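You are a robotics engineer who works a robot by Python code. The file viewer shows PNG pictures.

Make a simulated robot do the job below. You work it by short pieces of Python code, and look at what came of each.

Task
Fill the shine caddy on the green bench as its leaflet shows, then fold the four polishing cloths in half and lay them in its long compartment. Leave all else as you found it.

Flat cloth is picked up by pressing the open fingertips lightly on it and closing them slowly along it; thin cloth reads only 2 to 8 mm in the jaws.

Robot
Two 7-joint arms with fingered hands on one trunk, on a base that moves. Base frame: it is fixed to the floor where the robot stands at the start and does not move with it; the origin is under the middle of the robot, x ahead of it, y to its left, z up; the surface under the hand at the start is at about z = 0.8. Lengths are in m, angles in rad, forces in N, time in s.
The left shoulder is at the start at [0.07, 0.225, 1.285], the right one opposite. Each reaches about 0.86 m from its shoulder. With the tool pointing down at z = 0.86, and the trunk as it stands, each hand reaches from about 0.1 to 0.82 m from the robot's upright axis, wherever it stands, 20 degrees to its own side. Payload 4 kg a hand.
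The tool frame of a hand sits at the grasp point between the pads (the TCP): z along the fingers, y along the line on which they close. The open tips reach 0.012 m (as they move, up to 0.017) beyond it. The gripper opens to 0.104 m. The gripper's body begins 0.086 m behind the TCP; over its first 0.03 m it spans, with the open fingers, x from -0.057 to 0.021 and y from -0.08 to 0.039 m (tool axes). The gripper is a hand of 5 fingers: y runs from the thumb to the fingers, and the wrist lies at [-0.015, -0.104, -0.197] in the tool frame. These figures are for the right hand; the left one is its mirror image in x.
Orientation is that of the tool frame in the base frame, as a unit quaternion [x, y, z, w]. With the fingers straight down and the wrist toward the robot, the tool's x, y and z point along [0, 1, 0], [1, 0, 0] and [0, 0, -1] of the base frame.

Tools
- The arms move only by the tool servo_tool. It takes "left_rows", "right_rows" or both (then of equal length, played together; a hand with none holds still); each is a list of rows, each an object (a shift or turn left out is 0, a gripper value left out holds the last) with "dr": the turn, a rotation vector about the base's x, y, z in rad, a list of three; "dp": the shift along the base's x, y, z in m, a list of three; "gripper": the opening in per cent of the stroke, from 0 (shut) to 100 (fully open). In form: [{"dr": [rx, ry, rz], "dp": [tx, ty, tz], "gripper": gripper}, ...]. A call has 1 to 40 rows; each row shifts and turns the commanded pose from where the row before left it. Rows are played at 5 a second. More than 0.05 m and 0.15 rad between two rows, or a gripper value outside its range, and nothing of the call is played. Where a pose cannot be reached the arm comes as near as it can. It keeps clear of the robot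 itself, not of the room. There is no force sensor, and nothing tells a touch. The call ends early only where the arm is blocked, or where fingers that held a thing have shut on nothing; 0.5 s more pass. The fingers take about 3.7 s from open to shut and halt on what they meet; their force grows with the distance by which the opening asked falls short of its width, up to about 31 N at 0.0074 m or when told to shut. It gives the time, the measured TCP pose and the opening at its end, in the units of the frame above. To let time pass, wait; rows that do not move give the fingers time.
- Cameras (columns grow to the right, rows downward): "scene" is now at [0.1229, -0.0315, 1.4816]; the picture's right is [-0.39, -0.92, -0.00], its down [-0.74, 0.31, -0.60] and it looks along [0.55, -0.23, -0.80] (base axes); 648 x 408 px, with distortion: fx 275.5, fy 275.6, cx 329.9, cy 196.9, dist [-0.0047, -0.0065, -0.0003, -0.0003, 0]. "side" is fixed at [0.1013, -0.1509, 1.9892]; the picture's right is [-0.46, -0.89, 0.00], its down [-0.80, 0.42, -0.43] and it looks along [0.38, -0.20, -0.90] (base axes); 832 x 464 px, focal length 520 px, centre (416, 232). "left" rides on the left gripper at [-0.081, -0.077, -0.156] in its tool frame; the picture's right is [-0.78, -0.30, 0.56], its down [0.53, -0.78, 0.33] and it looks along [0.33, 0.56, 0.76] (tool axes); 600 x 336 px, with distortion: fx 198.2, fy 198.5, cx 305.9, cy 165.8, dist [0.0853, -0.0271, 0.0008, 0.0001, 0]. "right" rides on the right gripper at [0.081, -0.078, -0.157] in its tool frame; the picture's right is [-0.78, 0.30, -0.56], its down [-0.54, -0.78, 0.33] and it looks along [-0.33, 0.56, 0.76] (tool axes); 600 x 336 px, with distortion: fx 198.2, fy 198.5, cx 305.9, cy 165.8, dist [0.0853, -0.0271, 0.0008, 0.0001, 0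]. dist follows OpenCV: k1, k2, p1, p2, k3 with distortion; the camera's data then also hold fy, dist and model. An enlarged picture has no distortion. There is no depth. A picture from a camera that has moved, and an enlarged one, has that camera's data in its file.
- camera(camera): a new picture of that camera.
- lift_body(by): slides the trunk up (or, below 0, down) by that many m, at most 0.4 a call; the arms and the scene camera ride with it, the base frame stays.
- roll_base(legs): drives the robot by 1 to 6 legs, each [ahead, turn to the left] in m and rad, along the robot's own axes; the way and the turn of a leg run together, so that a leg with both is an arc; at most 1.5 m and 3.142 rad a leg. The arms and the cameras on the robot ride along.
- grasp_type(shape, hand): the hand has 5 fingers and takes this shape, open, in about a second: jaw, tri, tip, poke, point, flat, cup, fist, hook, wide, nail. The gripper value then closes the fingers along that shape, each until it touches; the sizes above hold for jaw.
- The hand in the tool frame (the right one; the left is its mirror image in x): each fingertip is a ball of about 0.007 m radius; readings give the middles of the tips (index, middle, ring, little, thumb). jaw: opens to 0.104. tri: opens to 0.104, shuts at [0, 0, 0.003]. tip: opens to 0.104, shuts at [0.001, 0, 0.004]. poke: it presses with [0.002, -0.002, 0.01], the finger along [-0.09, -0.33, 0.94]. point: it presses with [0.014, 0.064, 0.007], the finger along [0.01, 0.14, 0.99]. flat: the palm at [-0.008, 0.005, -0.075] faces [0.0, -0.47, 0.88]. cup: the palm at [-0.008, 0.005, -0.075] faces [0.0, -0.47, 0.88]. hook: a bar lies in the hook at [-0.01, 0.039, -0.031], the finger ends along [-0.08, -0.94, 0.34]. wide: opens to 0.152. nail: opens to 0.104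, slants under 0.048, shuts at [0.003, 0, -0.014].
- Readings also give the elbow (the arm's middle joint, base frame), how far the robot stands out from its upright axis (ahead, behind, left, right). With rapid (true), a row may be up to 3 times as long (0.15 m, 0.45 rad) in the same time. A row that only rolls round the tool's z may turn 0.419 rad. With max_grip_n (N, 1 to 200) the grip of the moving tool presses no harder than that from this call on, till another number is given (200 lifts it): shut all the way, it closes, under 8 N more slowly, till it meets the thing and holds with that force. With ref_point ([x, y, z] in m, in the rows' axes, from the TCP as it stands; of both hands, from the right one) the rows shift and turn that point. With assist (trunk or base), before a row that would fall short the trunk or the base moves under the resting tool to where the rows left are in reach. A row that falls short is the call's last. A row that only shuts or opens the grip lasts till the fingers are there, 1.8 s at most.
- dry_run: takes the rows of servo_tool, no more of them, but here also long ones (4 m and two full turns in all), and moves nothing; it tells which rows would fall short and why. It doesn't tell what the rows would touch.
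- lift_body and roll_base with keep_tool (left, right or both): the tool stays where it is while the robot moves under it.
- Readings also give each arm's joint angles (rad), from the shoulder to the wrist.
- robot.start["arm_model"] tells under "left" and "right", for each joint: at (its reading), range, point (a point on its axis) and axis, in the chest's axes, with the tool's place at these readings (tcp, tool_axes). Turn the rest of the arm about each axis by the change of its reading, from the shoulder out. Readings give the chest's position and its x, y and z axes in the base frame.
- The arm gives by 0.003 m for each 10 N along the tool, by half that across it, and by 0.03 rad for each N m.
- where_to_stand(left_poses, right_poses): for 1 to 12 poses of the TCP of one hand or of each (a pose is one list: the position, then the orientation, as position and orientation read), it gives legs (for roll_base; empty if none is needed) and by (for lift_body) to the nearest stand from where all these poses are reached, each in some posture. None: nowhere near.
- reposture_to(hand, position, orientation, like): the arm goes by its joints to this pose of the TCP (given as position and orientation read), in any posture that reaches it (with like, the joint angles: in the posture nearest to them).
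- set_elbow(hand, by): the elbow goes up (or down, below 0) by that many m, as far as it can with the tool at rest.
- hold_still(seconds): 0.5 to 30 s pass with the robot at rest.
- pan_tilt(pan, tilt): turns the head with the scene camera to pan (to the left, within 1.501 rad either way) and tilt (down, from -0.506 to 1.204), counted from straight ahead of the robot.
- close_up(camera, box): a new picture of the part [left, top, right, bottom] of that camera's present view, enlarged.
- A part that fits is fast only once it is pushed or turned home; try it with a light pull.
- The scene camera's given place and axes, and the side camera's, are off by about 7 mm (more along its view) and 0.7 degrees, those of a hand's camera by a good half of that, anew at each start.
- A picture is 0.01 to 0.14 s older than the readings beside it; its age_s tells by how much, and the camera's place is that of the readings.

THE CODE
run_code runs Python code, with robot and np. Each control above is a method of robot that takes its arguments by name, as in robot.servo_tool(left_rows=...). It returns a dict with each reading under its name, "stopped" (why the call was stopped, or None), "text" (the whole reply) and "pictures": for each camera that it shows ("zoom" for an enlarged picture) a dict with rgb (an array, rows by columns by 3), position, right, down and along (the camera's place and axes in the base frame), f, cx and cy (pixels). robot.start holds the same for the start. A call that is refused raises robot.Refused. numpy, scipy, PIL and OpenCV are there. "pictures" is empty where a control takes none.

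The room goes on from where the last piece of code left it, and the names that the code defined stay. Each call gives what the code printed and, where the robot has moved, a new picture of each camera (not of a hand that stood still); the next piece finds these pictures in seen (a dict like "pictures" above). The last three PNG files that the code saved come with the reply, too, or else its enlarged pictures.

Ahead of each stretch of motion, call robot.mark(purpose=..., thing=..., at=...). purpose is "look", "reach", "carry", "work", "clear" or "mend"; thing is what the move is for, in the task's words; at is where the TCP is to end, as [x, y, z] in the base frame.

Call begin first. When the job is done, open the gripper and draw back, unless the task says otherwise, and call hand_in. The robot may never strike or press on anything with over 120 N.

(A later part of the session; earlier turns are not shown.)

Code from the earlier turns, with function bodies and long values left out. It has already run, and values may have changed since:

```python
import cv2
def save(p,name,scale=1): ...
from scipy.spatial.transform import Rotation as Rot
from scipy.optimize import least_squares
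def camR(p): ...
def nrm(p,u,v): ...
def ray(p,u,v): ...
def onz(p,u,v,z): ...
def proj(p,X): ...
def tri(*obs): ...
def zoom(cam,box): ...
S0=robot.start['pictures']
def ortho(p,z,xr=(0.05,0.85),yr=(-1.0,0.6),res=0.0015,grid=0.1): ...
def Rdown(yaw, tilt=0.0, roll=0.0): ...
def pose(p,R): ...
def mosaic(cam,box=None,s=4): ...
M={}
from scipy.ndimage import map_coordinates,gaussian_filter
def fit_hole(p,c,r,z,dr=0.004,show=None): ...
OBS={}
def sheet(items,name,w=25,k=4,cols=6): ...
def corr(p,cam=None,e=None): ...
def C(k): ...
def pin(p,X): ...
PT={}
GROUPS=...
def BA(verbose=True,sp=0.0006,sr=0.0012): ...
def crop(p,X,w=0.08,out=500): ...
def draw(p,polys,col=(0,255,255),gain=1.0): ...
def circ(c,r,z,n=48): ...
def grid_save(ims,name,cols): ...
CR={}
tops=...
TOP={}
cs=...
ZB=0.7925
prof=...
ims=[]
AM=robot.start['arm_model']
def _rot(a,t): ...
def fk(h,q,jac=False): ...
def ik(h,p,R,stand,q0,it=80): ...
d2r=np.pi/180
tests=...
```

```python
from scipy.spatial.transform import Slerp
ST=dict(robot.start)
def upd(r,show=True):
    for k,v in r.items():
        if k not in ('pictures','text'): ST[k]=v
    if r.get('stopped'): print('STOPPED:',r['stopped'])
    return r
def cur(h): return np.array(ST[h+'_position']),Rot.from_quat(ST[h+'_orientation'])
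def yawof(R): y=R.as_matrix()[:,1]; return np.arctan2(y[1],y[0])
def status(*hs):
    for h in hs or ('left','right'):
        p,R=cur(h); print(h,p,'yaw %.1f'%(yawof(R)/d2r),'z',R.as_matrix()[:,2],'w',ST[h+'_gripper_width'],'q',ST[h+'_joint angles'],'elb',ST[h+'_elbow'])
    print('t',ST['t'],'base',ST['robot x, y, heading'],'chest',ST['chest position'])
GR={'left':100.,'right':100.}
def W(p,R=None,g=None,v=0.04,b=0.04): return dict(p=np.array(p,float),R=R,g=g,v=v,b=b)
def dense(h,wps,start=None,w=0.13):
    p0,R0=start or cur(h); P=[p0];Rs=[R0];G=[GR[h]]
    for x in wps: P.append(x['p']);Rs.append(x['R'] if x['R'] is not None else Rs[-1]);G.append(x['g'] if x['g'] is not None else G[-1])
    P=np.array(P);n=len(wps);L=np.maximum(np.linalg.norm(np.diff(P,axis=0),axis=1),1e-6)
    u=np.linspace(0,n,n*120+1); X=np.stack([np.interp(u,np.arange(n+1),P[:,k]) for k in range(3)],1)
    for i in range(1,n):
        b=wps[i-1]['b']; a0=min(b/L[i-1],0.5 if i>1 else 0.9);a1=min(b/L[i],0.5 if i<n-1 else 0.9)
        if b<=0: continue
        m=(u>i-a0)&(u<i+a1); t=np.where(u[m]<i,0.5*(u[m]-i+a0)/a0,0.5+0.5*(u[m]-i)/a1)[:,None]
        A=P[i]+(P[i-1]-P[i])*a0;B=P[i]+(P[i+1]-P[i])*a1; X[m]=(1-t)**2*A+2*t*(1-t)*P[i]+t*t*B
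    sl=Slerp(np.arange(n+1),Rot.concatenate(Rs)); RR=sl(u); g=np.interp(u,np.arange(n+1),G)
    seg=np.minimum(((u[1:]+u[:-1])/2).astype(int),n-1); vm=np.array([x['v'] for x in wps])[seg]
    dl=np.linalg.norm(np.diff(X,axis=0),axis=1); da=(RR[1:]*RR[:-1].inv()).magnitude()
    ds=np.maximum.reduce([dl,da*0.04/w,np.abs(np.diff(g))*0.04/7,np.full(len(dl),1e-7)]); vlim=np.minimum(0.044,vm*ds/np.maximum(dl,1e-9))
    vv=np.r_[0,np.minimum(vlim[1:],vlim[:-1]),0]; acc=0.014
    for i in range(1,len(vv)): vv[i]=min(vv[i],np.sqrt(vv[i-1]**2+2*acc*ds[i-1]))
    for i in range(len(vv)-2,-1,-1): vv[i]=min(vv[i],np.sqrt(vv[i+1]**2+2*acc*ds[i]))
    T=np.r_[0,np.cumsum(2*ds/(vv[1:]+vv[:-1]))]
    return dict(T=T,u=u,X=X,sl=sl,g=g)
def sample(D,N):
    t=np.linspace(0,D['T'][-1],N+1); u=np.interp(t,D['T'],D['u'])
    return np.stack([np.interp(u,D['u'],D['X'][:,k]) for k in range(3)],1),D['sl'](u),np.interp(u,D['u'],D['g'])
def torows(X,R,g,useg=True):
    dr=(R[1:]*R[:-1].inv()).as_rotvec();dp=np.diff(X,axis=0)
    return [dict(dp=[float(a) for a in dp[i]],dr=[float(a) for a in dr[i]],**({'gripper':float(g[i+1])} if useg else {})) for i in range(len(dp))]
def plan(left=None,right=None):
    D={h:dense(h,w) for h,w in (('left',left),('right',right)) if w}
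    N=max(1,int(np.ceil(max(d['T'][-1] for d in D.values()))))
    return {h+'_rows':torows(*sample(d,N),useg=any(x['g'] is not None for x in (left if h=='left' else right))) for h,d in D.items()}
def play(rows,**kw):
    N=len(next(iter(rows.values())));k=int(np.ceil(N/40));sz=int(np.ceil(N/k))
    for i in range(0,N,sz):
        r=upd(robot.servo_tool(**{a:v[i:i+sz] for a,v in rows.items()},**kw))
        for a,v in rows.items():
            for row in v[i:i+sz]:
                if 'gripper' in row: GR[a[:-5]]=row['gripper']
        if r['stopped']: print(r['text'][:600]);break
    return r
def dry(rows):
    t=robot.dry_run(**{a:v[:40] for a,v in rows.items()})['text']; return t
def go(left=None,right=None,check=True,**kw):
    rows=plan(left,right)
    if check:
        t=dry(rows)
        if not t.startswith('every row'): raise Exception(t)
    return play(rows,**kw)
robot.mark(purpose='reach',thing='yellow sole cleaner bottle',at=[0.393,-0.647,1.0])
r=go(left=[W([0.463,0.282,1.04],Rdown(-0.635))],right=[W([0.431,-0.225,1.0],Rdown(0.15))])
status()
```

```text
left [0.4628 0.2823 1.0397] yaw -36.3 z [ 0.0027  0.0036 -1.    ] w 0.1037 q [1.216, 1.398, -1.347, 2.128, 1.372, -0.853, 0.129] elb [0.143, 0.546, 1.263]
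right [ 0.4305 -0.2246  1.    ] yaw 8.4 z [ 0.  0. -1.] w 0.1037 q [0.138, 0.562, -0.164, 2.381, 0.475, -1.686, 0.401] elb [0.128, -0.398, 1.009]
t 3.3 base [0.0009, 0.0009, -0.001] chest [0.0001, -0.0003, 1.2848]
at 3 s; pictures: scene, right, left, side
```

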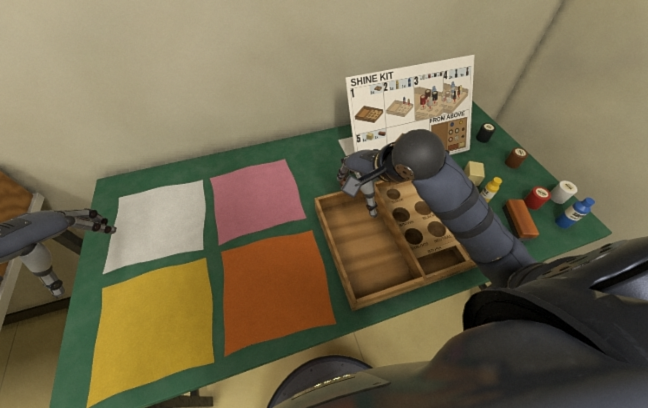

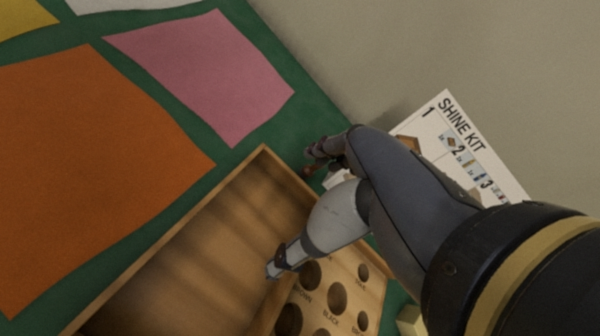

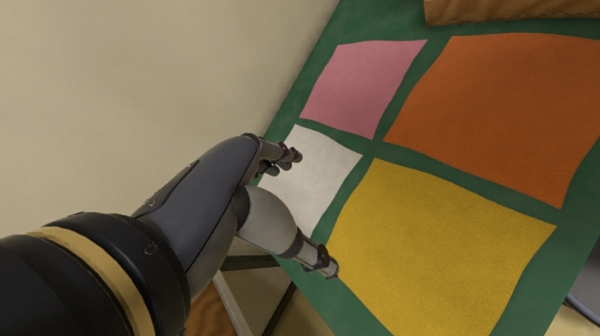

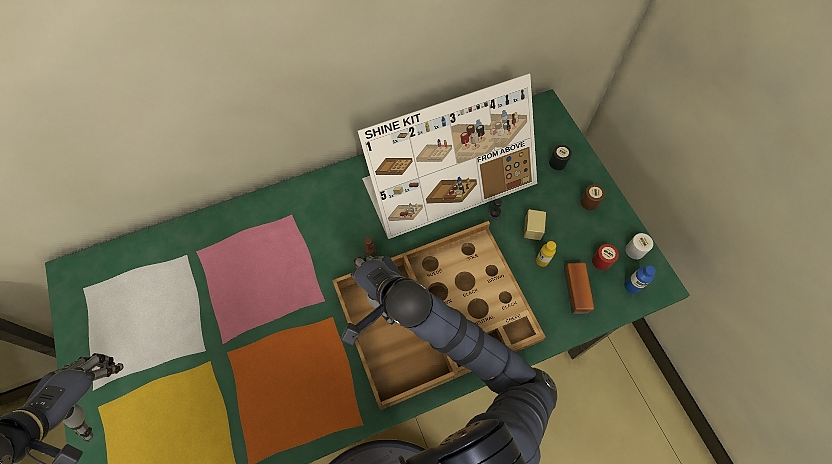

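```python
M['side1']=mosaic('side',[30,60,720,464]);M['scene1']=mosaic('scene',[60,40,620,408]);M['right1']=mosaic('right',[0,0,460,336],3);M['left1']=mosaic('left',[240,0,600,336],3)
ST1=dict(ST)
r=upd(robot.roll_base(legs=[[0,-1.571],[0.36,0],[0,1.421]]));print(r['text'])
```

```text
t: 13.1
left_position: [0.4961, -0.1442, 1.0398]
left_orientation: [0.919, 0.393, 0.0, -0.001]
left_gripper_width: 0.1037
left_shape: jaw
left_fingertips: [[-0.0066, 0.0583, 0.0031], [0.0112, 0.0587, 0.0036], [0.0283, 0.0593, 0.0001], [0.0435, 0.0573, -0.0189], [-0.0001, -0.0589, 0.0018]]
left_joint angles: [1.213, 1.395, -1.344, 2.126, 1.374, -0.857, 0.129]
left_elbow: [0.214, 0.16, 1.262]
right_position: [0.3966, -0.6421, 1.0001]
right_orientation: [0.699, 0.715, 0.0, -0.001]
right_gripper_width: 0.1037
right_shape: jaw
right_fingertips: [[0.0052, 0.0583, 0.0034], [-0.0113, 0.0587, 0.0045], [-0.0281, 0.0585, 0.0005], [-0.0434, 0.0566, -0.019], [0.0009, -0.0592, 0.0016]]
right_joint angles: [0.138, 0.564, -0.161, 2.379, 0.485, -1.682, 0.394]
right_elbow: [0.074, -0.775, 1.01]
trunk travel left (down, up): [-0.78, 0.16]
robot x, y, heading: [-0.0003, -0.3602, -0.134]
stands out: [0.54, 0.27, 0.62, 0.47]
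chest position: [-0.0003, -0.3629, 1.2848]
chest axes: [[0.9912, -0.1325, -0.0002], [0.1325, 0.9912, 0.0002], [0.0001, -0.0002, 1.0]]
head pan, tilt: [-0.401, 0.927]
at 13 s; pictures: scene, right, left, side, 138_zoom.png, 139_zoom.png, 140_zoom.png
```

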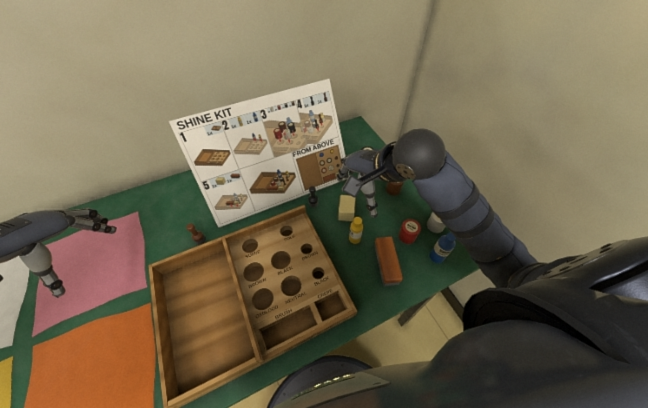

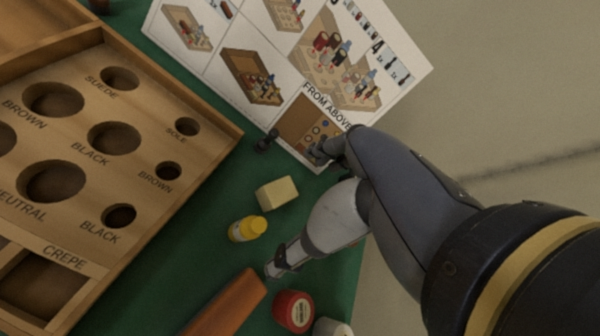

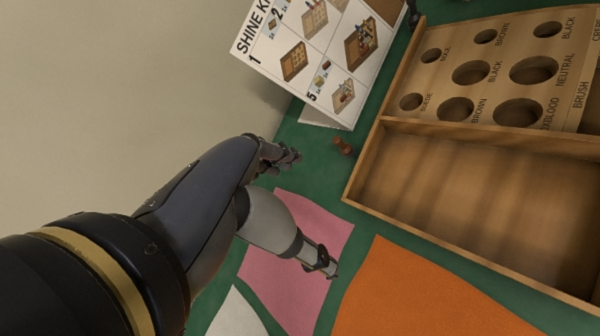

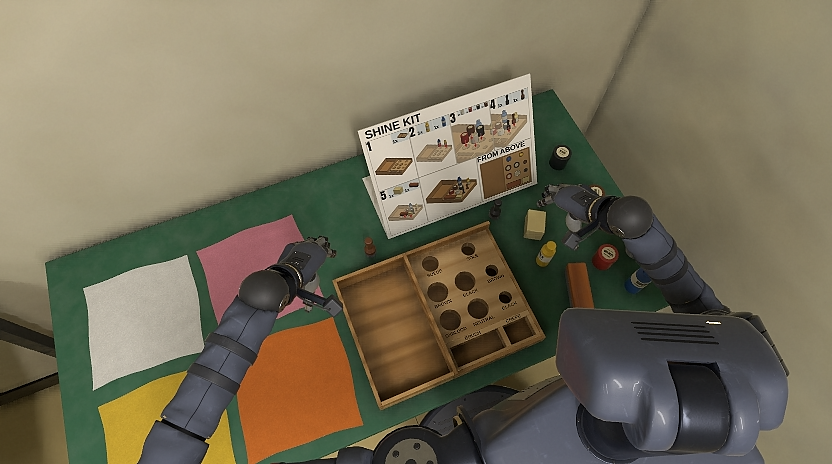

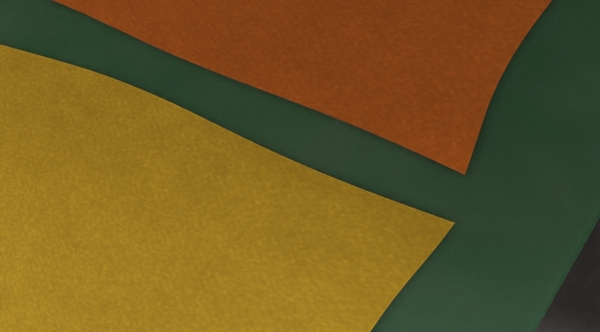

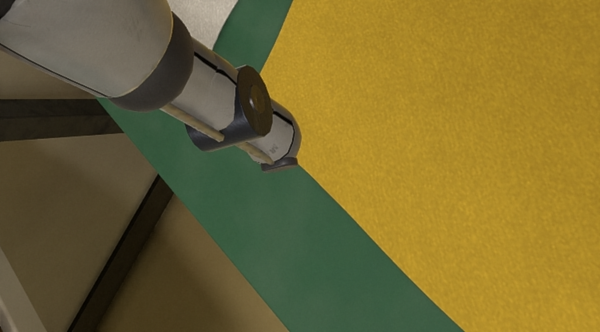

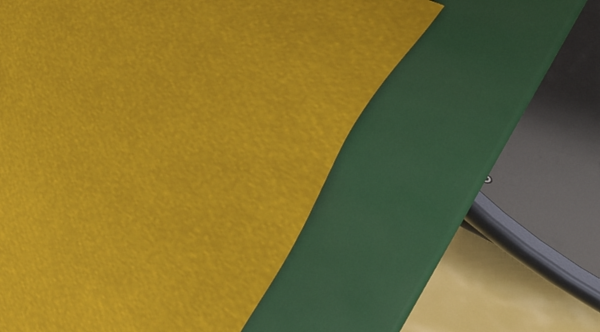

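```python
M['side2']=mosaic('side',[320,150,680,420]);M['scene2']=mosaic('scene',[120,70,500,408]);M['right2']=mosaic('right',[0,0,440,336],3);M['left2']=mosaic('left',[220,0,600,336],3)
HR=dict(suede=0.0203,sole=0.0173,brownJ=0.0248,blackJ=0.0248,oxJ=0.0248,neuJ=0.0248,brownD=0.0153,blackD=0.0153)
def add_holes(mk,names=None,verbose=True):
    p=C(mk);H,Wd=p['rgb'].shape[:2]
    for h in names or HR:
        uv=pin(p,circ(PT[h],HR[h],PT[h][2]))
        if uv.min()<8 or uv[:,0].max()>Wd-8 or uv[:,1].max()>H-8 or (PT[h]-p['position'])@p['along']<0.05: continue
        c,rr,e,uv=fit_hole(p,PT[h],HR[h],PT[h][2],dr=0.005)
        ok=abs(rr-HR[h])<0.0007 and e<0.00022
        if verbose: print(mk,h,(c-PT[h][:2])*1000,round(rr,4),round(e,5),ok)
        if ok: OBS[(mk,h)]=uv
for mk in ['right1','scene2','right2','left2']: add_holes(mk)
# cloth corners
for h,X in dict(orNL=(0.28,0.147),orFL=(0.52,0.118),pinkNL=(0.55,0.117),pinkFL=(0.805,0.10),whNR=(0.555,0.16),whFR=(0.81,0.125),yelNR=(0.28,0.175)).items(): PT.setdefault(h,np.array([*X,0.7933]))
def corner(p,uv,rad=22,win=7):
    g=p['rgb'].astype(np.float32); g=gaussian_filter(np.abs(g[...,0]),0.8)
    u,v=int(round(uv[0])),int(round(uv[1]))
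    if min(u,v)<rad+12 or u>g.shape[1]-rad-12 or v>g.shape[0]-rad-12: return None
    e=cv2.cornerMinEigenVal(g[v-rad-10:v+rad+11,u-rad-10:u+rad+11],7,3)[10:-10,10:-10]; j,i=np.unravel_index(e.argmax(),e.shape)
    c=np.array([[[u-rad+i,v-rad+j]]],np.float32)
    return cv2.cornerSubPix(g,c,(win,win),(-1,-1),(3,50,0.01))[0,0].astype(float)
cand={'side1':['orFL','pinkNL','pinkFL','whNR','whFR','yelFR','orNL','yelFL'],'scene1':['orFL','pinkNL','pinkFL','whNR','whFR','orNL','yelNR','pinkFR'],'right1':['orFL','pinkNL','pinkFL','pinkFR','pinkNR','orFR','orNR','whNR','yelFR'],'left1':['orFL','pinkNL','pinkFL','pinkFR','pinkNR','orFR','orNR','orNL','whNR','whFR','yelFR','yelNR'],'left2':['pinkFR','pinkNR','orFR'],'scene2':['pinkFR','pinkNR']}
items=[];NEW={}
for mk,hs in cand.items():
    for h in hs:
        c=corner(M[mk],pin(C(mk),PT[h])[0],rad=30)
        if c is not None: NEW[(mk,h)]=c;items.append((mk+' '+h,M[mk],*c))
sheet(items,'a.png',w=20,k=4,cols=8)
```

```text
right1 suede [-1.1813  2.245 ] 0.0214 0.00091 False
right1 sole [ 0.2258 -2.6401] 0.0171 0.00011 True
right1 brownJ [-0.0111 -2.5473] 0.0246 0.00012 True
right1 blackJ [-0.0035 -2.6877] 0.0247 0.0001 True
right1 brownD [ 0.0158 -3.0889] 0.0152 0.0001 True
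scene2 suede [-0.5781  1.835 ] 0.0202 0.0001 True
scene2 sole [-0.6417  1.7226] 0.0172 0.0001 True
scene2 brownJ [-0.7226  1.7514] 0.0247 0.0001 True
scene2 blackJ [-0.7198  1.6893] 0.0247 0.0001 True
scene2 oxJ [-0.8259  1.6651] 0.0247 0.0001 True
scene2 neuJ [-0.8603  1.6448] 0.0247 0.0001 True
scene2 brownD [-0.7124  1.5781] 0.0152 0.0001 True
scene2 blackD [-0.8227  1.6013] 0.0152 0.0001 True
right2 suede [-1.2931  0.5797] 0.0202 0.0001 True
right2 sole [-1.2656  0.4848] 0.0171 0.0001 True
right2 brownJ [-1.3451  0.6459] 0.0247 0.0001 True
right2 blackJ [-1.3096  0.5567] 0.0247 0.0001 True
right2 neuJ [-1.4893  0.5605] 0.0248 0.0001 True
right2 brownD [-1.2703  0.3939] 0.0152 0.0001 True
right2 blackD [-1.4783  0.4201] 0.0152 0.0001 True
left2 suede [ 1.946 -3.891] 0.0202 0.0001 True
left2 sole [ 1.8898 -3.9042] 0.0171 0.0001 True
left2 brownJ [ 1.9468 -4.0785] 0.0247 0.0001 True
left2 blackJ [ 1.9399 -4.0561] 0.0247 0.0001 True
left2 oxJ [ 1.8925 -4.1025] 0.0247 0.00011 True
left2 neuJ [ 1.8705 -4.1439] 0.0247 0.0001 True
left2 brownD [ 1.9659 -4.1609] 0.0152 9e-05 True
left2 blackD [ 1.8819 -4.2464] 0.0152 9e-05 True
at 13 s; pictures: a.png
```

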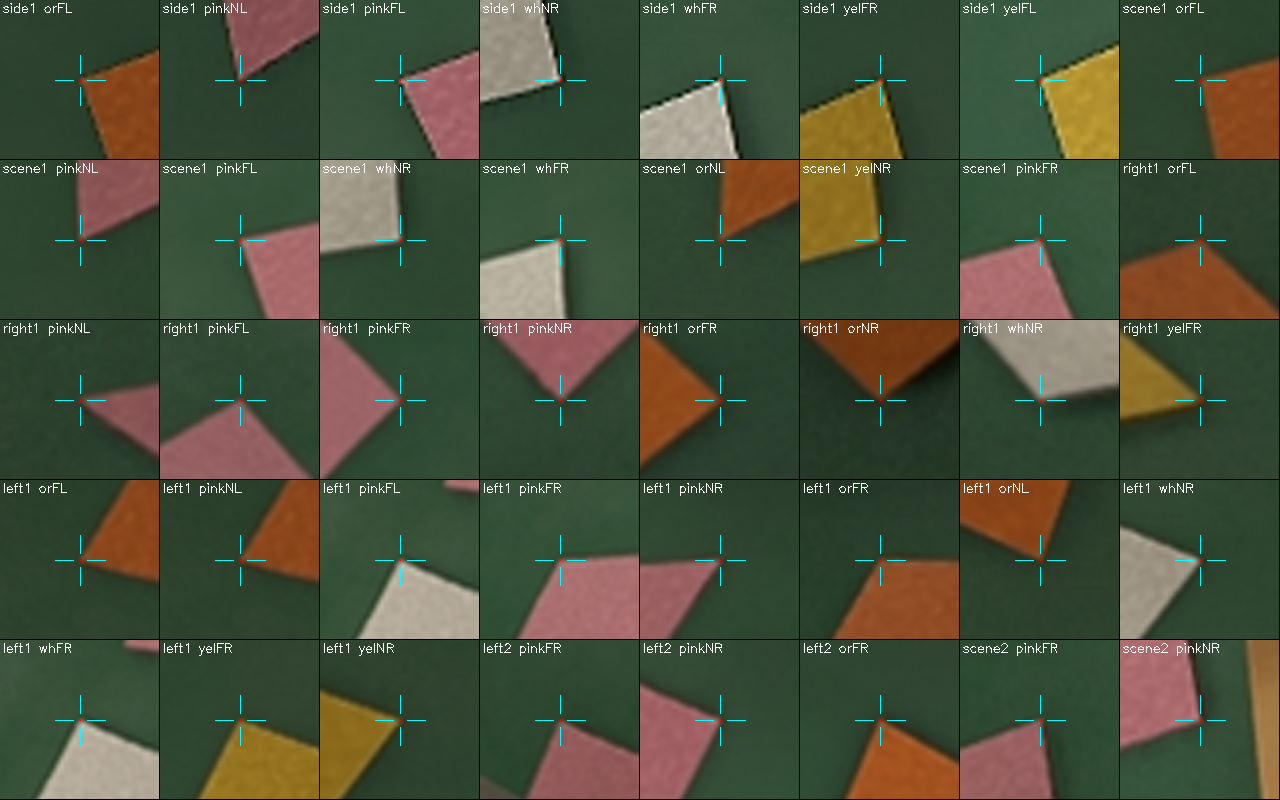

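```python
for k in [('left1','pinkNL'),('left1','pinkFL')]: NEW.pop(k)
OBS.update(NEW)
add_holes('side1',['sole','brownD','blackD'],False); add_holes('scene1',['oxJ','brownJ'],False)
GROUPS[1]=(['pinkNR','orFR','orNR','pinkFR','yelFR','yelFL','orNL','orFL','pinkNL','pinkFL','whNR','whFR','yelNR'],0.0007)
BA(sp=0.0008,sr=0.002)
for k in M: print(k,M[k]['position'],M[k]['along'])
```

```text
side [-0.0022  0.0005  0.003  -0.0046 -0.0024 -0.0059] [0.0022 0.0025 0.0021 0.0021 0.0016 0.0015]
scene [-0.0035  0.0085  0.0021 -0.0044  0.0009  0.0003] [0.0014 0.0017 0.0017 0.0019 0.0017 0.0018]
left [ 0.0004  0.     -0.0083  0.0032  0.0026  0.0038] [0.0014 0.0013 0.0017 0.0017 0.0018 0.0018]
right [0.0027 0.0015 0.0021 0.0009 0.0024 0.0053] [0.0015 0.0014 0.0017 0.0017 0.0017 0.0017]
left0 rms 0.27 max orFR 0.7 [-0.0001 -0.0006 -0.0002  0.0009  0.0006 -0.0001]
left1 rms 0.18 max whFR 0.4 [ 0.0002  0.0003 -0.0003 -0.0002  0.0004  0.0003]
left2 rms 0.08 max orFR 0.2 [ 0.      0.0003 -0.      0.0001 -0.0004  0.0007]
right0 rms 0.21 max leafBR 0.6 [ 0.0001 -0.0001  0.0001  0.0004 -0.0001  0.0003]
right1 rms 0.15 max pinkFL 0.4 [-0.      0.0003  0.0001 -0.0003  0.0003  0.0005]
right2 rms 0.03 max brownD 0.1 [0.0002 0.     0.0001 0.0001 0.0004 0.0003]
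scene0 rms 0.3 max divF 1.1 [ 0.      0.0002 -0.0001  0.     -0.0001 -0.    ]
scene1 rms 0.11 max pinkFL 0.3 [ 0.      0.      0.0001 -0.0003  0.0001 -0.    ]
scene2 rms 0.07 max pinkFR 0.3 [-0.0002 -0.      0.0001 -0.0001  0.      0.0001]
side0 rms 0.12 max cFR 0.4 [-0.  0. -0. -0. -0. -0.]
side1 rms 0.15 max whFR 0.3 [ 0. -0.  0.  0.  0.  0.]
blackD [ 0.3449 -0.5071  0.828 ] [0.0014 0.0014 0.002 ]
blackJ [ 0.4223 -0.4432  0.828 ] [0.0014 0.0014 0.002 ]
brownD [ 0.4167 -0.513   0.828 ] [0.0015 0.0014 0.002 ]
brownJ [ 0.4279 -0.3734  0.828 ] [0.0014 0.0013 0.002 ]
cFL [ 0.5554 -0.1655  0.8561] [0.0015 0.0013 0.0021]
cFR [ 0.5231 -0.564   0.856 ] [0.0016 0.0016 0.0021]
cNR [ 0.2231 -0.5391  0.8276] [0.0015 0.0015 0.0023]
divF [ 0.5414 -0.3377  0.8561] [0.0015 0.0014 0.0021]
leafBL [ 0.6137 -0.3347  0.8019] [0.0017 0.0014 0.0024]
leafBR [ 0.5799 -0.7531  0.802 ] [0.002  0.002  0.0023]
leafBack [ 0.8066 -0.3503  0.7988] [0.0024 0.0017 0.0029]
leafTL [ 0.7637 -0.3466  1.0619] [0.0017 0.0015 0.002 ]
leafTR [ 0.7292 -0.7656  1.0619] [0.002  0.0019 0.002 ]
neuJ [ 0.3505 -0.4373  0.828 ] [0.0014 0.0013 0.002 ]
orFL [0.528  0.1159 0.7979] [0.0015 0.0013 0.0021]
orFR [ 0.495  -0.1315  0.798 ] [0.0014 0.0013 0.0021]
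orNL [0.2781 0.152  0.7979] [0.0014 0.0013 0.0021]
orNR [ 0.2452 -0.0954  0.7981] [0.0013 0.0012 0.0021]
oxJ [ 0.3562 -0.3676  0.828 ] [0.0014 0.0013 0.002 ]
pinkFL [0.8032 0.1049 0.7982] [0.0019 0.0015 0.0022]
pinkFR [ 0.7911 -0.1448  0.7978] [0.0019 0.0014 0.0021]
pinkNL [0.5502 0.1186 0.7979] [0.0015 0.0014 0.0021]
pinkNR [ 0.5388 -0.1305  0.7977] [0.0015 0.0013 0.0021]
sole [ 0.4907 -0.4909  0.8279] [0.0015 0.0014 0.002 ]
suede [ 0.4988 -0.3913  0.8279] [0.0014 0.0013 0.002 ]
whFR [0.805  0.1267 0.7981] [0.0019 0.0015 0.0022]
whNR [0.5538 0.1581 0.7976] [0.0015 0.0014 0.0021]
yelFL [0.5428 0.4046 0.798 ] [0.0017 0.0017 0.0022]
yelFR [0.5272 0.1554 0.7979] [0.0015 0.0014 0.0021]
yelNR [0.2754 0.174  0.798 ] [0.0014 0.0014 0.0021]
side0 [ 0.1013 -0.1509  1.9892] [ 0.3819 -0.199  -0.9025]
scene0 [ 0.1229 -0.0315  1.4816] [ 0.5533 -0.2343 -0.7994]
right0 [ 0.1126 -0.5062  1.176 ] [ 0.555  -0.3328 -0.7624]
left0 [ 0.423  -0.1768  1.193 ] [ 0.5549  0.3355 -0.7613]
side1 [ 0.1013 -0.1509  1.9892] [ 0.3819 -0.199  -0.9025]
scene1 [ 0.1228 -0.0312  1.4814] [ 0.5533 -0.2345 -0.7993]
right1 [ 0.3423 -0.1552  1.157 ] [ 0.5977 -0.2485 -0.7622]
left1 [0.3527 0.2625 1.1948] [ 0.6479 -0.0555 -0.7597]
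side2 [ 0.1013 -0.1509  1.9892] [ 0.3819 -0.199  -0.9025]
scene2 [ 0.1173 -0.4097  1.4814] [ 0.5173 -0.3055 -0.7994]
right2 [ 0.3177 -0.5625  1.1572] [ 0.5617 -0.3198 -0.763 ]
left2 [ 0.3846 -0.1493  1.1952] [ 0.6325 -0.1401 -0.7617]
at 13 s; pictures: none, as the robot has not moved
```

```python
ZB=0.797
PROF=dict(
yellow=[(0.0145,0),(0.016,0.0015),(0.016,0.069),(0.0105,0.076),(0.0105,0.0935)],
blue=[(0.0175,0),(0.019,0.0015),(0.019,0.083),(0.0108,0.092),(0.0108,0.1085)],
jar=[(0.022,0),(0.0235,0.0015),(0.0235,0.0515),(0.0222,0.053)],
daub=[(0.0125,0),(0.0138,0.0015),(0.0138,0.025),(0.007,0.031),(0.007,0.056),(0.0095,0.06),(0.0095,0.07),(0.007,0.073)])
def rev_model(pr):
    parts=[];S=[]
    for (r1,h1),(r2,h2) in zip(pr[:-1],pr[1:]):
        parts.append(np.vstack([circ((0,0),r1,h1,90),circ((0,0),r2,h2,90)]))
        n=max(2,int(np.hypot(r2-r1,h2-h1)/0.0015))
        for t in np.linspace(0,1,n): S.append(circ((0,0),r1+(r2-r1)*t,h1+(h2-h1)*t,90)[:-1])
    return dict(parts=parts,S=np.vstack(S),H=pr[-1][1],prof=pr)
def box_model(a,b,h,c=0.002,z0=0):
    P=[];S=[]
    t=np.linspace(0,np.pi/2,4)
    def ring(ins,z):
        return np.array([(sx*(a/2-c+(c-ins)*np.cos(u)),sy*(b/2-c+(c-ins)*np.sin(u)),z) for sx,sy,tt in [(1,1,t),(-1,1,t[::-1]),(-1,-1,t),(1,-1,t[::-1])] for u in tt])
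    rings=[ring(c*(1-np.sin(u)),z0+c*(1-np.cos(u))) for u in t]+[ring(c*(1-np.cos(u)),z0+h-c+c*np.sin(u)) for u in t]
    for R_ in rings:
        for i in range(len(R_)):
            A,B=R_[i],R_[(i+1)%len(R_)];n=max(1,int(np.linalg.norm(B-A)/0.0015));S+= [A+(B-A)*k/n for k in range(n)]
    for A,B in zip(rings[3],rings[4]): S+=[A+(B-A)*k/20 for k in range(20)]
    return dict(parts=[np.vstack(rings)],S=np.array(S),H=z0+h)
MOD={k:rev_model(v) for k,v in PROF.items()}
KIND=dict(yellow='yellow',blue='blue',black='jar',brown='jar',red='jar',white='jar',dK='daub',dB='daub',crepe='crepe',brush='brush')
def tf(x,P): return P@Rot.from_rotvec(x[3:6]).as_matrix().T+x[:3]
def sil(p,mod,x):
    from scipy.spatial import ConvexHull
    uv=pin(p,tf(x,mod['S'])); best=np.full(len(uv),1e9);N=np.zeros((len(uv),2))
    for part in mod['parts']:
        E=ConvexHull(pin(p,tf(x,part))).equations; d=uv@E[:,:2].T+E[:,2]; k=d.argmax(1);dd=d[np.arange(len(uv)),k]
        m=dd<best;best[m]=dd[m];N[m]=E[k[m],:2]
    m=np.where(best>-0.12)[0]
    _,ii=np.unique(np.round(uv[m]/4).astype(int),axis=0,return_index=True);m=m[ii]
    return mod['S'][m],uv[m],N[m]
def fit_obj(mod,x0,views,free=(0,1),ws=(10,6,4,3),name=None,prior=None,cw=0.075,out=400,minh=None,bad=None):
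    x=np.array(x0,float);free=list(free)
    ctr=tf(x,np.array([[0,0,mod['H']/2]]))[0]
    V=[crop(v,ctr,cw,out) for v in views]; I=[gaussian_filter(np.sqrt(v['rgb'].astype(np.float32)),(1,1,0)) for v in V]
    for w in ws:
        O=[]
        for vi,(v,im) in enumerate(zip(V,I)):
            S,uv,N=sil(v,mod,x); ts=np.arange(-w,w+.01,0.25); Q=uv[:,None]+ts[None,:,None]*N[:,None]
            def smp(Q): return np.stack([map_coordinates(im[...,c],[Q[...,1],Q[...,0]],order=1,mode='nearest') for c in range(3)],-1)
            G=np.linalg.norm(smp(Q+1.2*N[:,None])-smp(Q-1.2*N[:,None]),axis=-1); k=(G*(1-0.3*(ts/w)**2)).argmax(1); g=G[np.arange(len(k)),k]
            ok=(g>0.45)&(k>0)&(k<len(ts)-1)&(uv.min(1)>3)&(uv.max(1)<out-3)
            if minh is not None: ok&=tf(x,S)[:,2]>minh
            if bad is not None: ok&=~bad(vi,v,uv,tf(x,S))
            O.append((v,S[ok],Q[np.arange(len(k)),k][ok],N[ok]))
        xs=x.copy()
        def f(z):
            y=xs.copy();y[free]=z
            r=[((pin(v,tf(y,S))-E)*N).sum(1) for v,S,E,N in O]
            if prior is not None: r.append(((y-np.array(x0))/np.array(prior))[free])
            return np.concatenate(r)
        s=least_squares(f,x[free],loss='cauchy',f_scale=max(0.6,w/5),x_scale=0.001);x[free]=s.x
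    ims=[];med=[]
    for v,S,E,N in O:
        im=(255*(v['rgb']/255.)**0.75).astype(np.uint8).copy(); S2,uv,_=sil(v,mod,x)
        for a in uv[::2]: cv2.circle(im,tuple(np.round(a*8).astype(int)),6,(0,255,255),-1,cv2.LINE_AA,3)
        ims.append(im); r=((pin(v,tf(x,S))-E)*N).sum(1); med.append((round(float(np.median(r)),1) if len(r) else None,int((np.abs(r)<1).sum()),len(uv)))
    return x,ims,med
OBJ={}
for n,(a,b) in tops.items():
    def back(m,uv):
        q=CR[n,m];k=q['f']/M[m]['f'];return (C(m),(uv[0]-q['cx'])/k+M[m]['cx'],(uv[1]-q['cy'])/k+M[m]['cy'])
    X,_=tri(back('side0',a),back('scene0',b)); OBJ[n]=np.array([X[0],X[1],ZB,0,0,0]); print(n,X)
OBJ['white']=np.array([0.308,-0.867,ZB,0,0,0])
vs=dict(yellow=['side0','scene0','scene2','right2'],blue=['side1','scene1','scene2','right0'],red=['side1','scene1','scene2','right2'],white=['side1','scene1','side0','scene2'],black=['side1','scene1','side0','scene0'],brown=['side1','scene1','side0','scene0'],dK=['side0','right0','scene2','right2'],dB=['side0','scene0','left0','left2'])
A=[]
for n,v in vs.items():
    OBJ[n],ims,med=fit_obj(MOD[KIND[n]],OBJ[n],[C(k) for k in v],free=(0,1,2));print(n,OBJ[n][:3],med);A+=ims
grid_save(A[:12],'a.png',4);grid_save(A[12:20],'b.png',4);grid_save(A[24:],'c.png',4)
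```

```text
yellow [ 0.3898 -0.6476  0.8904]
blue [ 0.2349 -0.8038  0.9056]
black [ 0.6102 -0.8388  0.8509]
brown [ 0.4721 -0.8451  0.8502]
red [ 0.3227 -0.7761  0.8491]
dK [ 0.553  -0.6052  0.8702]
dB [ 0.6047 -0.2814  0.8684]
yellow [ 0.3899 -0.6466  0.799 ] [(-0.5, 89, 124), (-0.7, 81, 168), (-0.6, 83, 127), (-0.3, 82, 116)]
blue [ 0.2353 -0.8025  0.7984] [(-0.5, 131, 162), (-0.2, 130, 221), (-0.5, 124, 164), (-0.8, 53, 168)]
red [ 0.3222 -0.7745  0.7989] [(-0.7, 103, 128), (-0.4, 97, 148), (-0.9, 74, 129), (-0.4, 66, 129)]
white [ 0.3075 -0.8654  0.7984] [(-0.5, 84, 138), (-0.5, 91, 154), (-0.5, 80, 138), (-0.7, 57, 135)]
black [ 0.6104 -0.8389  0.7974] [(-0.1, 73, 134), (0.1, 90, 146), (-0.2, 72, 135), (-0.1, 106, 147)]
brown [ 0.4721 -0.8444  0.7977] [(-0.6, 97, 138), (-0.2, 92, 156), (-0.6, 100, 138), (-0.4, 93, 157)]
dK [ 0.5532 -0.6058  0.7982] [(0.0, 64, 105), (1.1, 48, 144), (0.5, 63, 113), (-0.1, 55, 121)]
dB [ 0.6012 -0.2792  0.8014] [(-0.2, 75, 101), (0.1, 56, 119), (-0.6, 64, 118), (-0.1, 59, 116)]
at 13 s; pictures: a.png, b.png, c.png
```

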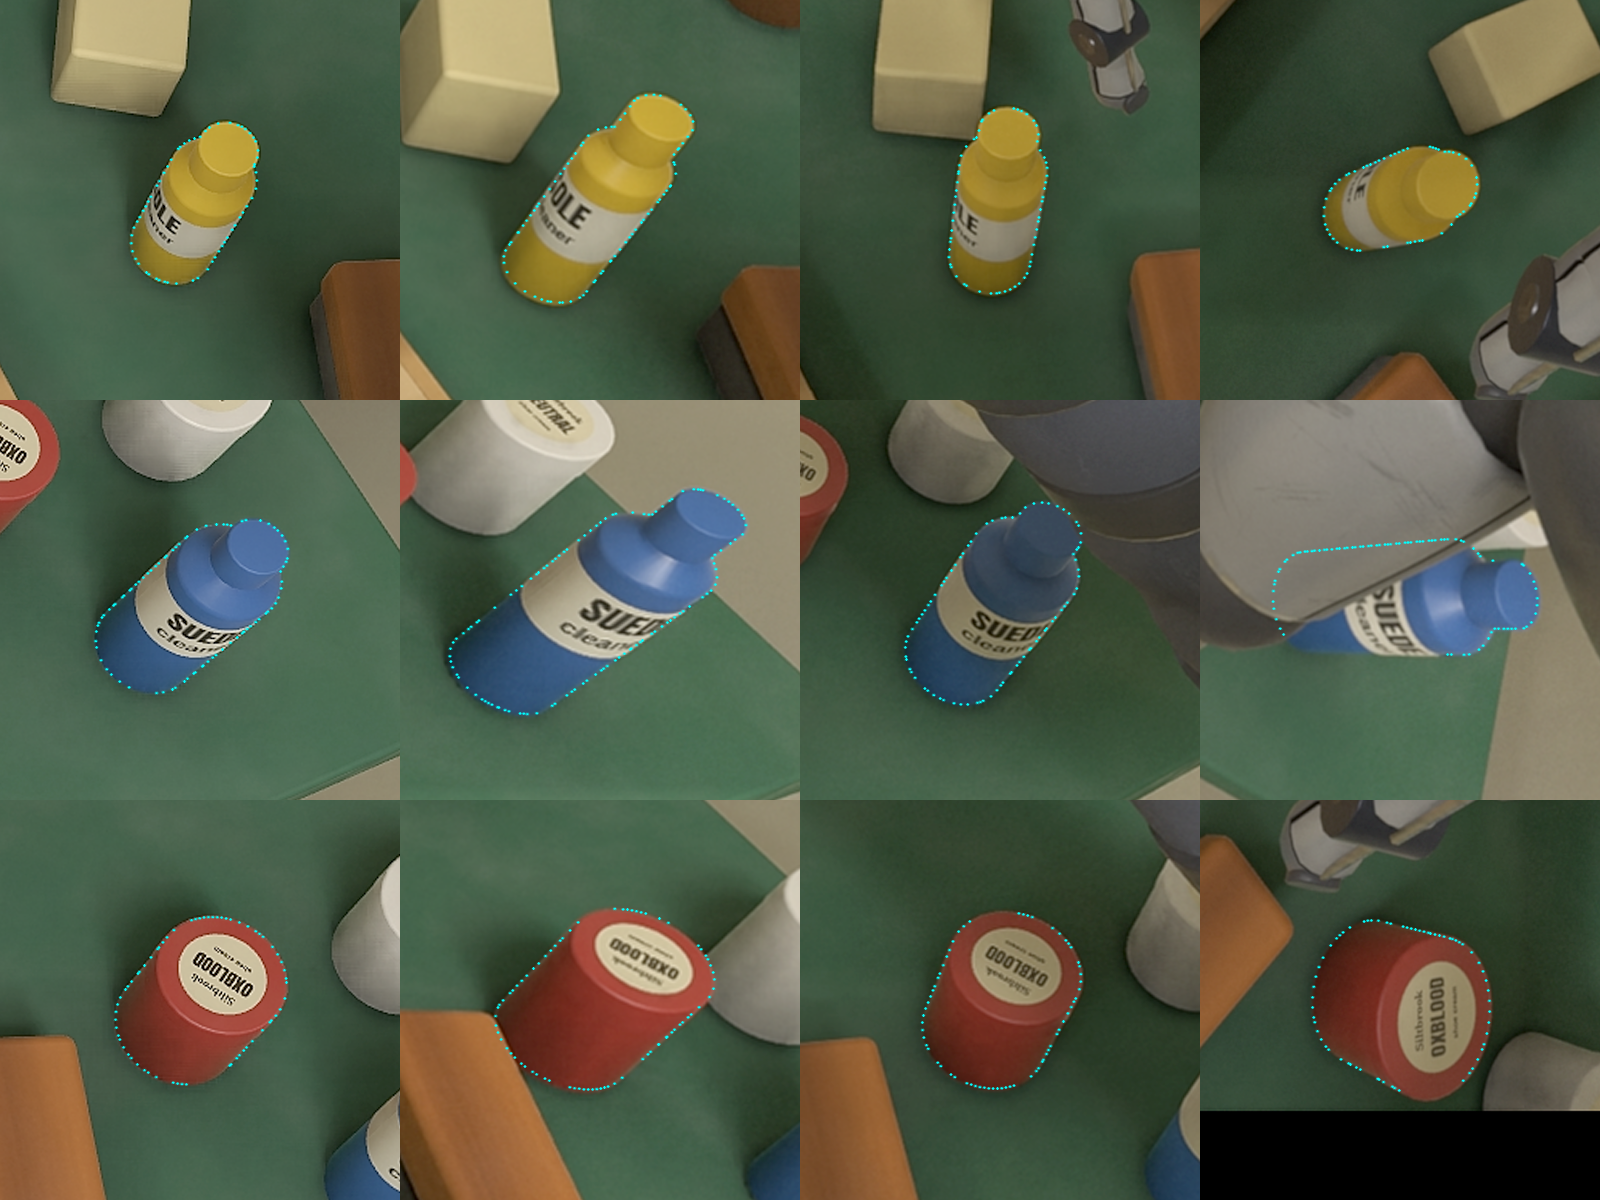

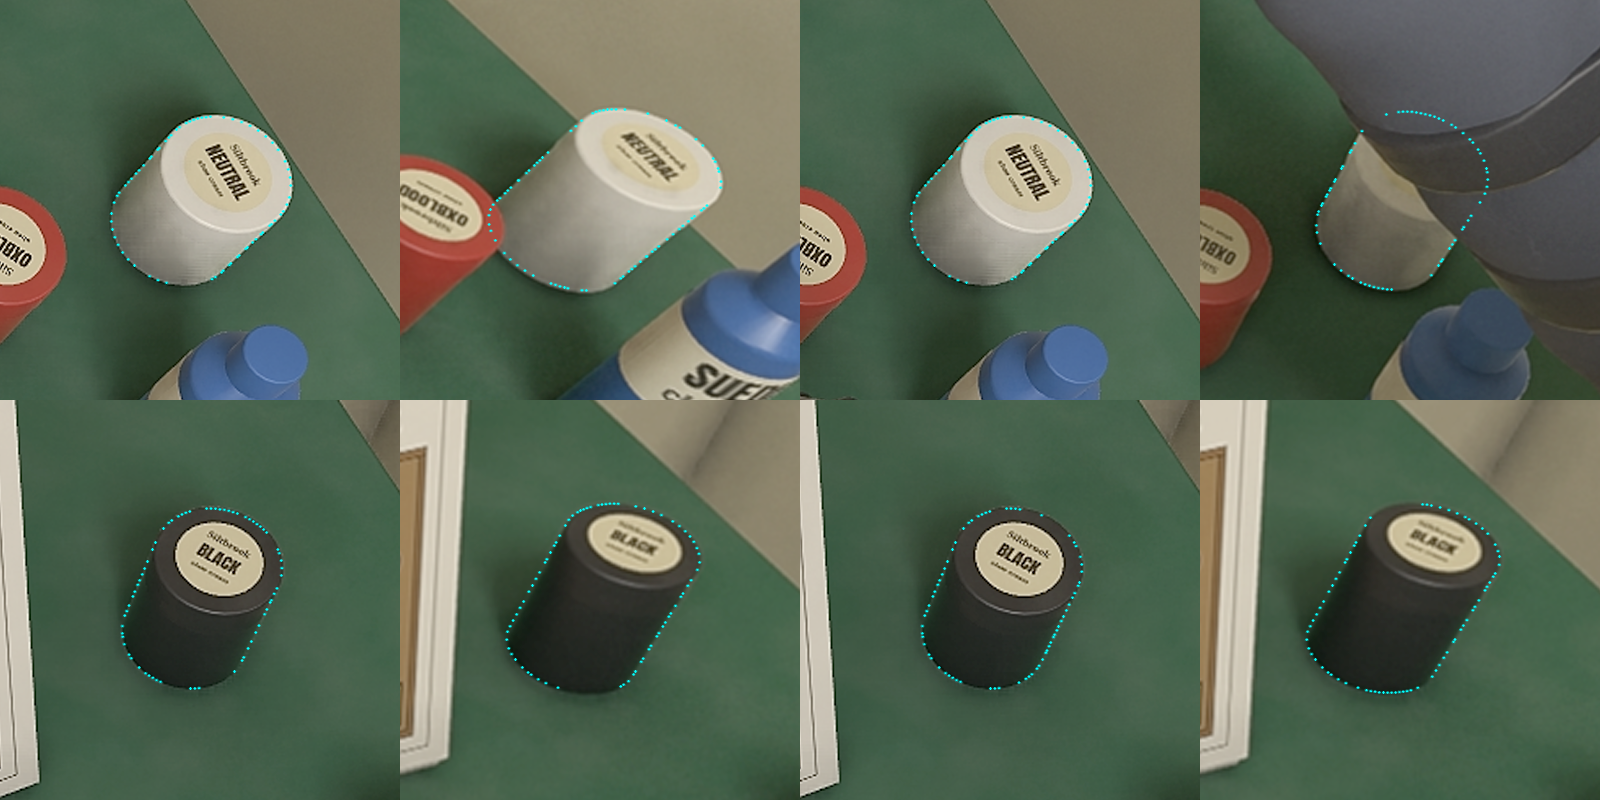

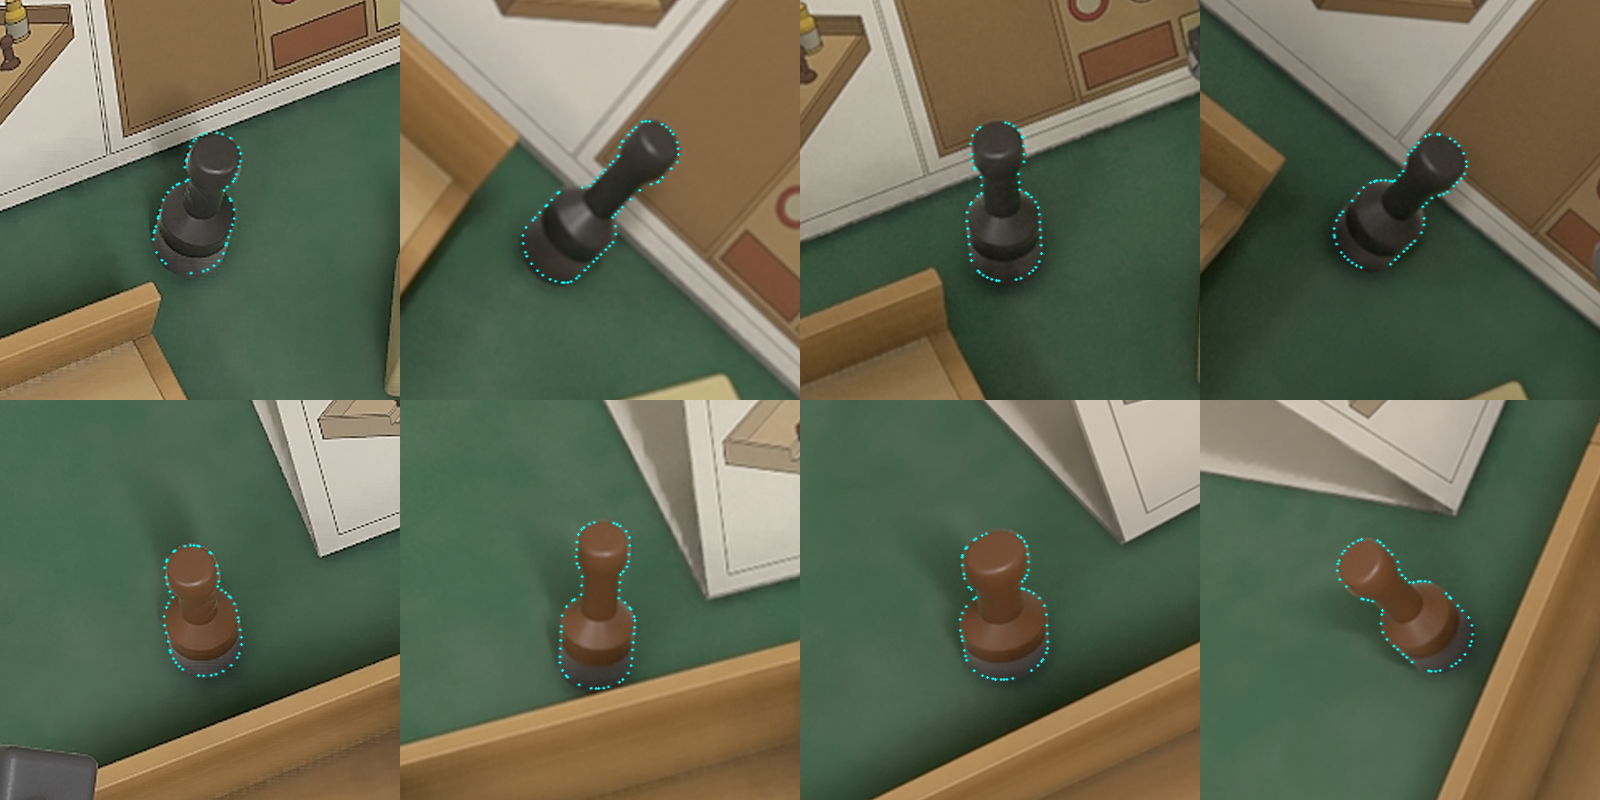

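```python
r=upd(robot.grasp_type(shape='tri',hand='right'));print(r['right_fingertips'],r['right_gripper_width'],r['right_position'])
M['right3']=mosaic('right',[220,90,420,310],3)
a=zoom('scene',[320,110,460,230]);b=zoom('side',[525,170,665,260]);c=zoom('left',[380,0,600,120])
save(M['right3'],'a.png');save(a,'b.png');save(b,'c.png')
```

```text
[[0.0078, 0.0577, 0.0025], [-0.0088, 0.0589, 0.0039], [-0.0252, -0.0077, -0.0529], [-0.0375, -0.0087, -0.057], [0.0002, -0.0602, 0.0019]] 0.1022 [0.3963, -0.642, 1.0001]
at 14 s; pictures: scene, side, a.png, b.png, c.png
```

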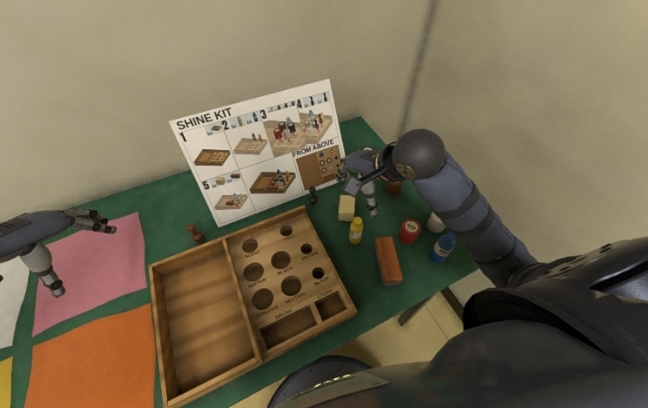

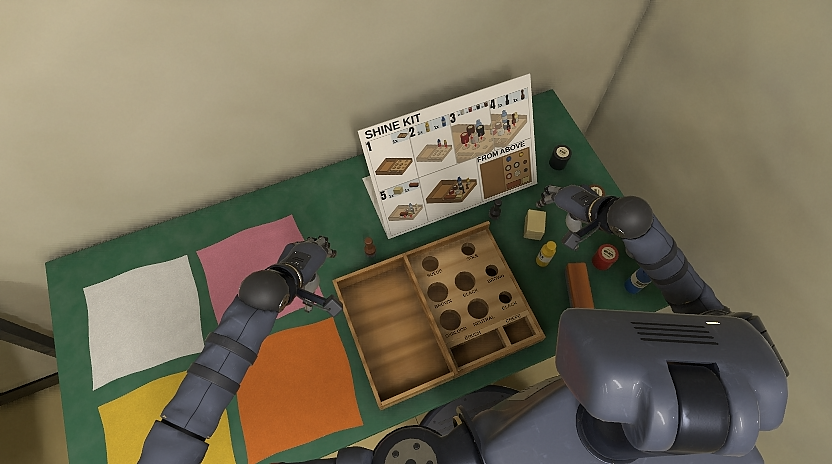

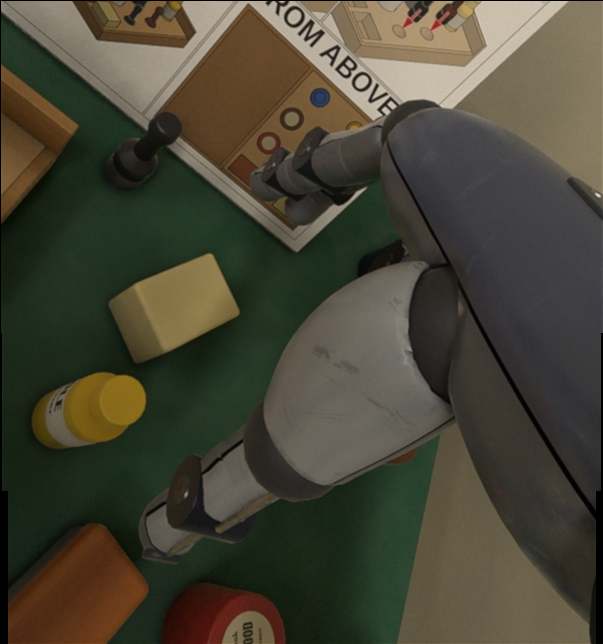

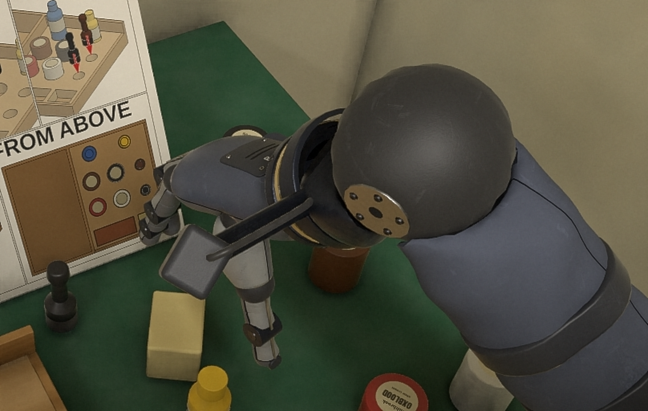

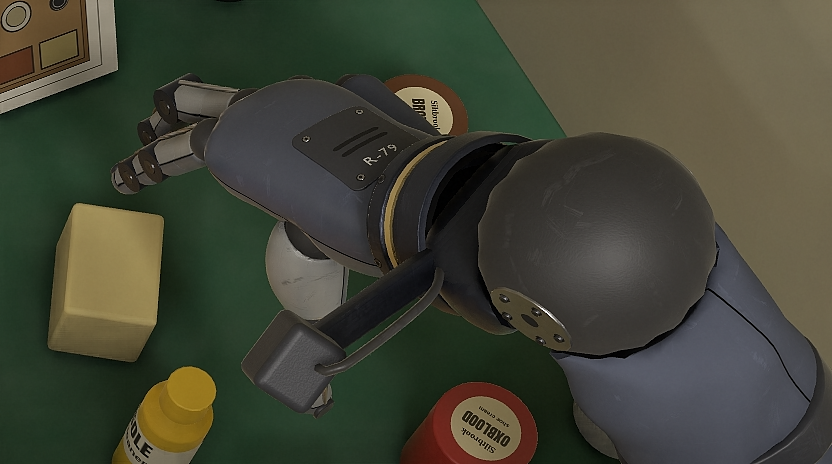

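```python
def totool(X,h='right'):
    p,R=cur(h);return R.inv().apply(np.array(X)-p)
ca=corr(a,'scene');cb=corr(b,'side');c3=C('right3')
for n,o in dict(DIP=[(c3,277,165),(ca,152,212),(cb,127,174)],PIP=[(c3,312,148),(ca,163,190),(cb,151,163)],thIP=[(c3,185,493),(ca,253,337)],thtip=[(c3,160,545),(ca,267,355)],thMCP=[(c3,285,460),(ca,257,288)]).items():
    X,e=tri(*o);print(n,totool(X),e)
p,R=cur('right');T=R.apply(ST['right_fingertips'])+p
def dots(p,Xs,r=0.007):
    im=p['rgb'].copy()
    for X in Xs:
        uv=pin(p,X)[0];d=(X-p['position'])@p['along'];cv2.circle(im,tuple(np.round(uv*8).astype(int)),int(8*r*p['f']/d),(0,255,255),1,cv2.LINE_AA,3)
    return im
save(dots(c3,T),'a.png',1.5);save(dots(ca,T),'b.png',1.5);save(dots(cb,T),'c.png')
print(robot.dry_run(right_rows=[{'dp':[-0.006,-0.005,-0.14]},{'dp':[0,0,0.09]},{'dp':[0.1,0.156,0]},{'dp':[0,0,-0.08]}])['text'])
```

```text
DIP [ 0.0155  0.0554 -0.0151] [0.0036, 0.0073, 0.0042]
PIP [ 0.0166  0.0459 -0.0419] [0.0051, 0.0098, 0.0051]
thIP [ 0.0083 -0.0512 -0.0107] [0.0005, 0.0005]
thtip [ 0.0066 -0.0632 -0.0049] [0.0, 0.0]
thMCP [ 0.0059 -0.0436 -0.0478] [0.0003, 0.0003]
every row is in reach
right fingertips at the last pose, as now bent (base frame): [[0.548, -0.482, 0.867], [0.55, -0.499, 0.866], [0.484, -0.516, 0.923], [0.482, -0.528, 0.927], [0.43, -0.492, 0.868]]
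at 14 s; pictures: scene, side, a.png, b.png, c.png
```

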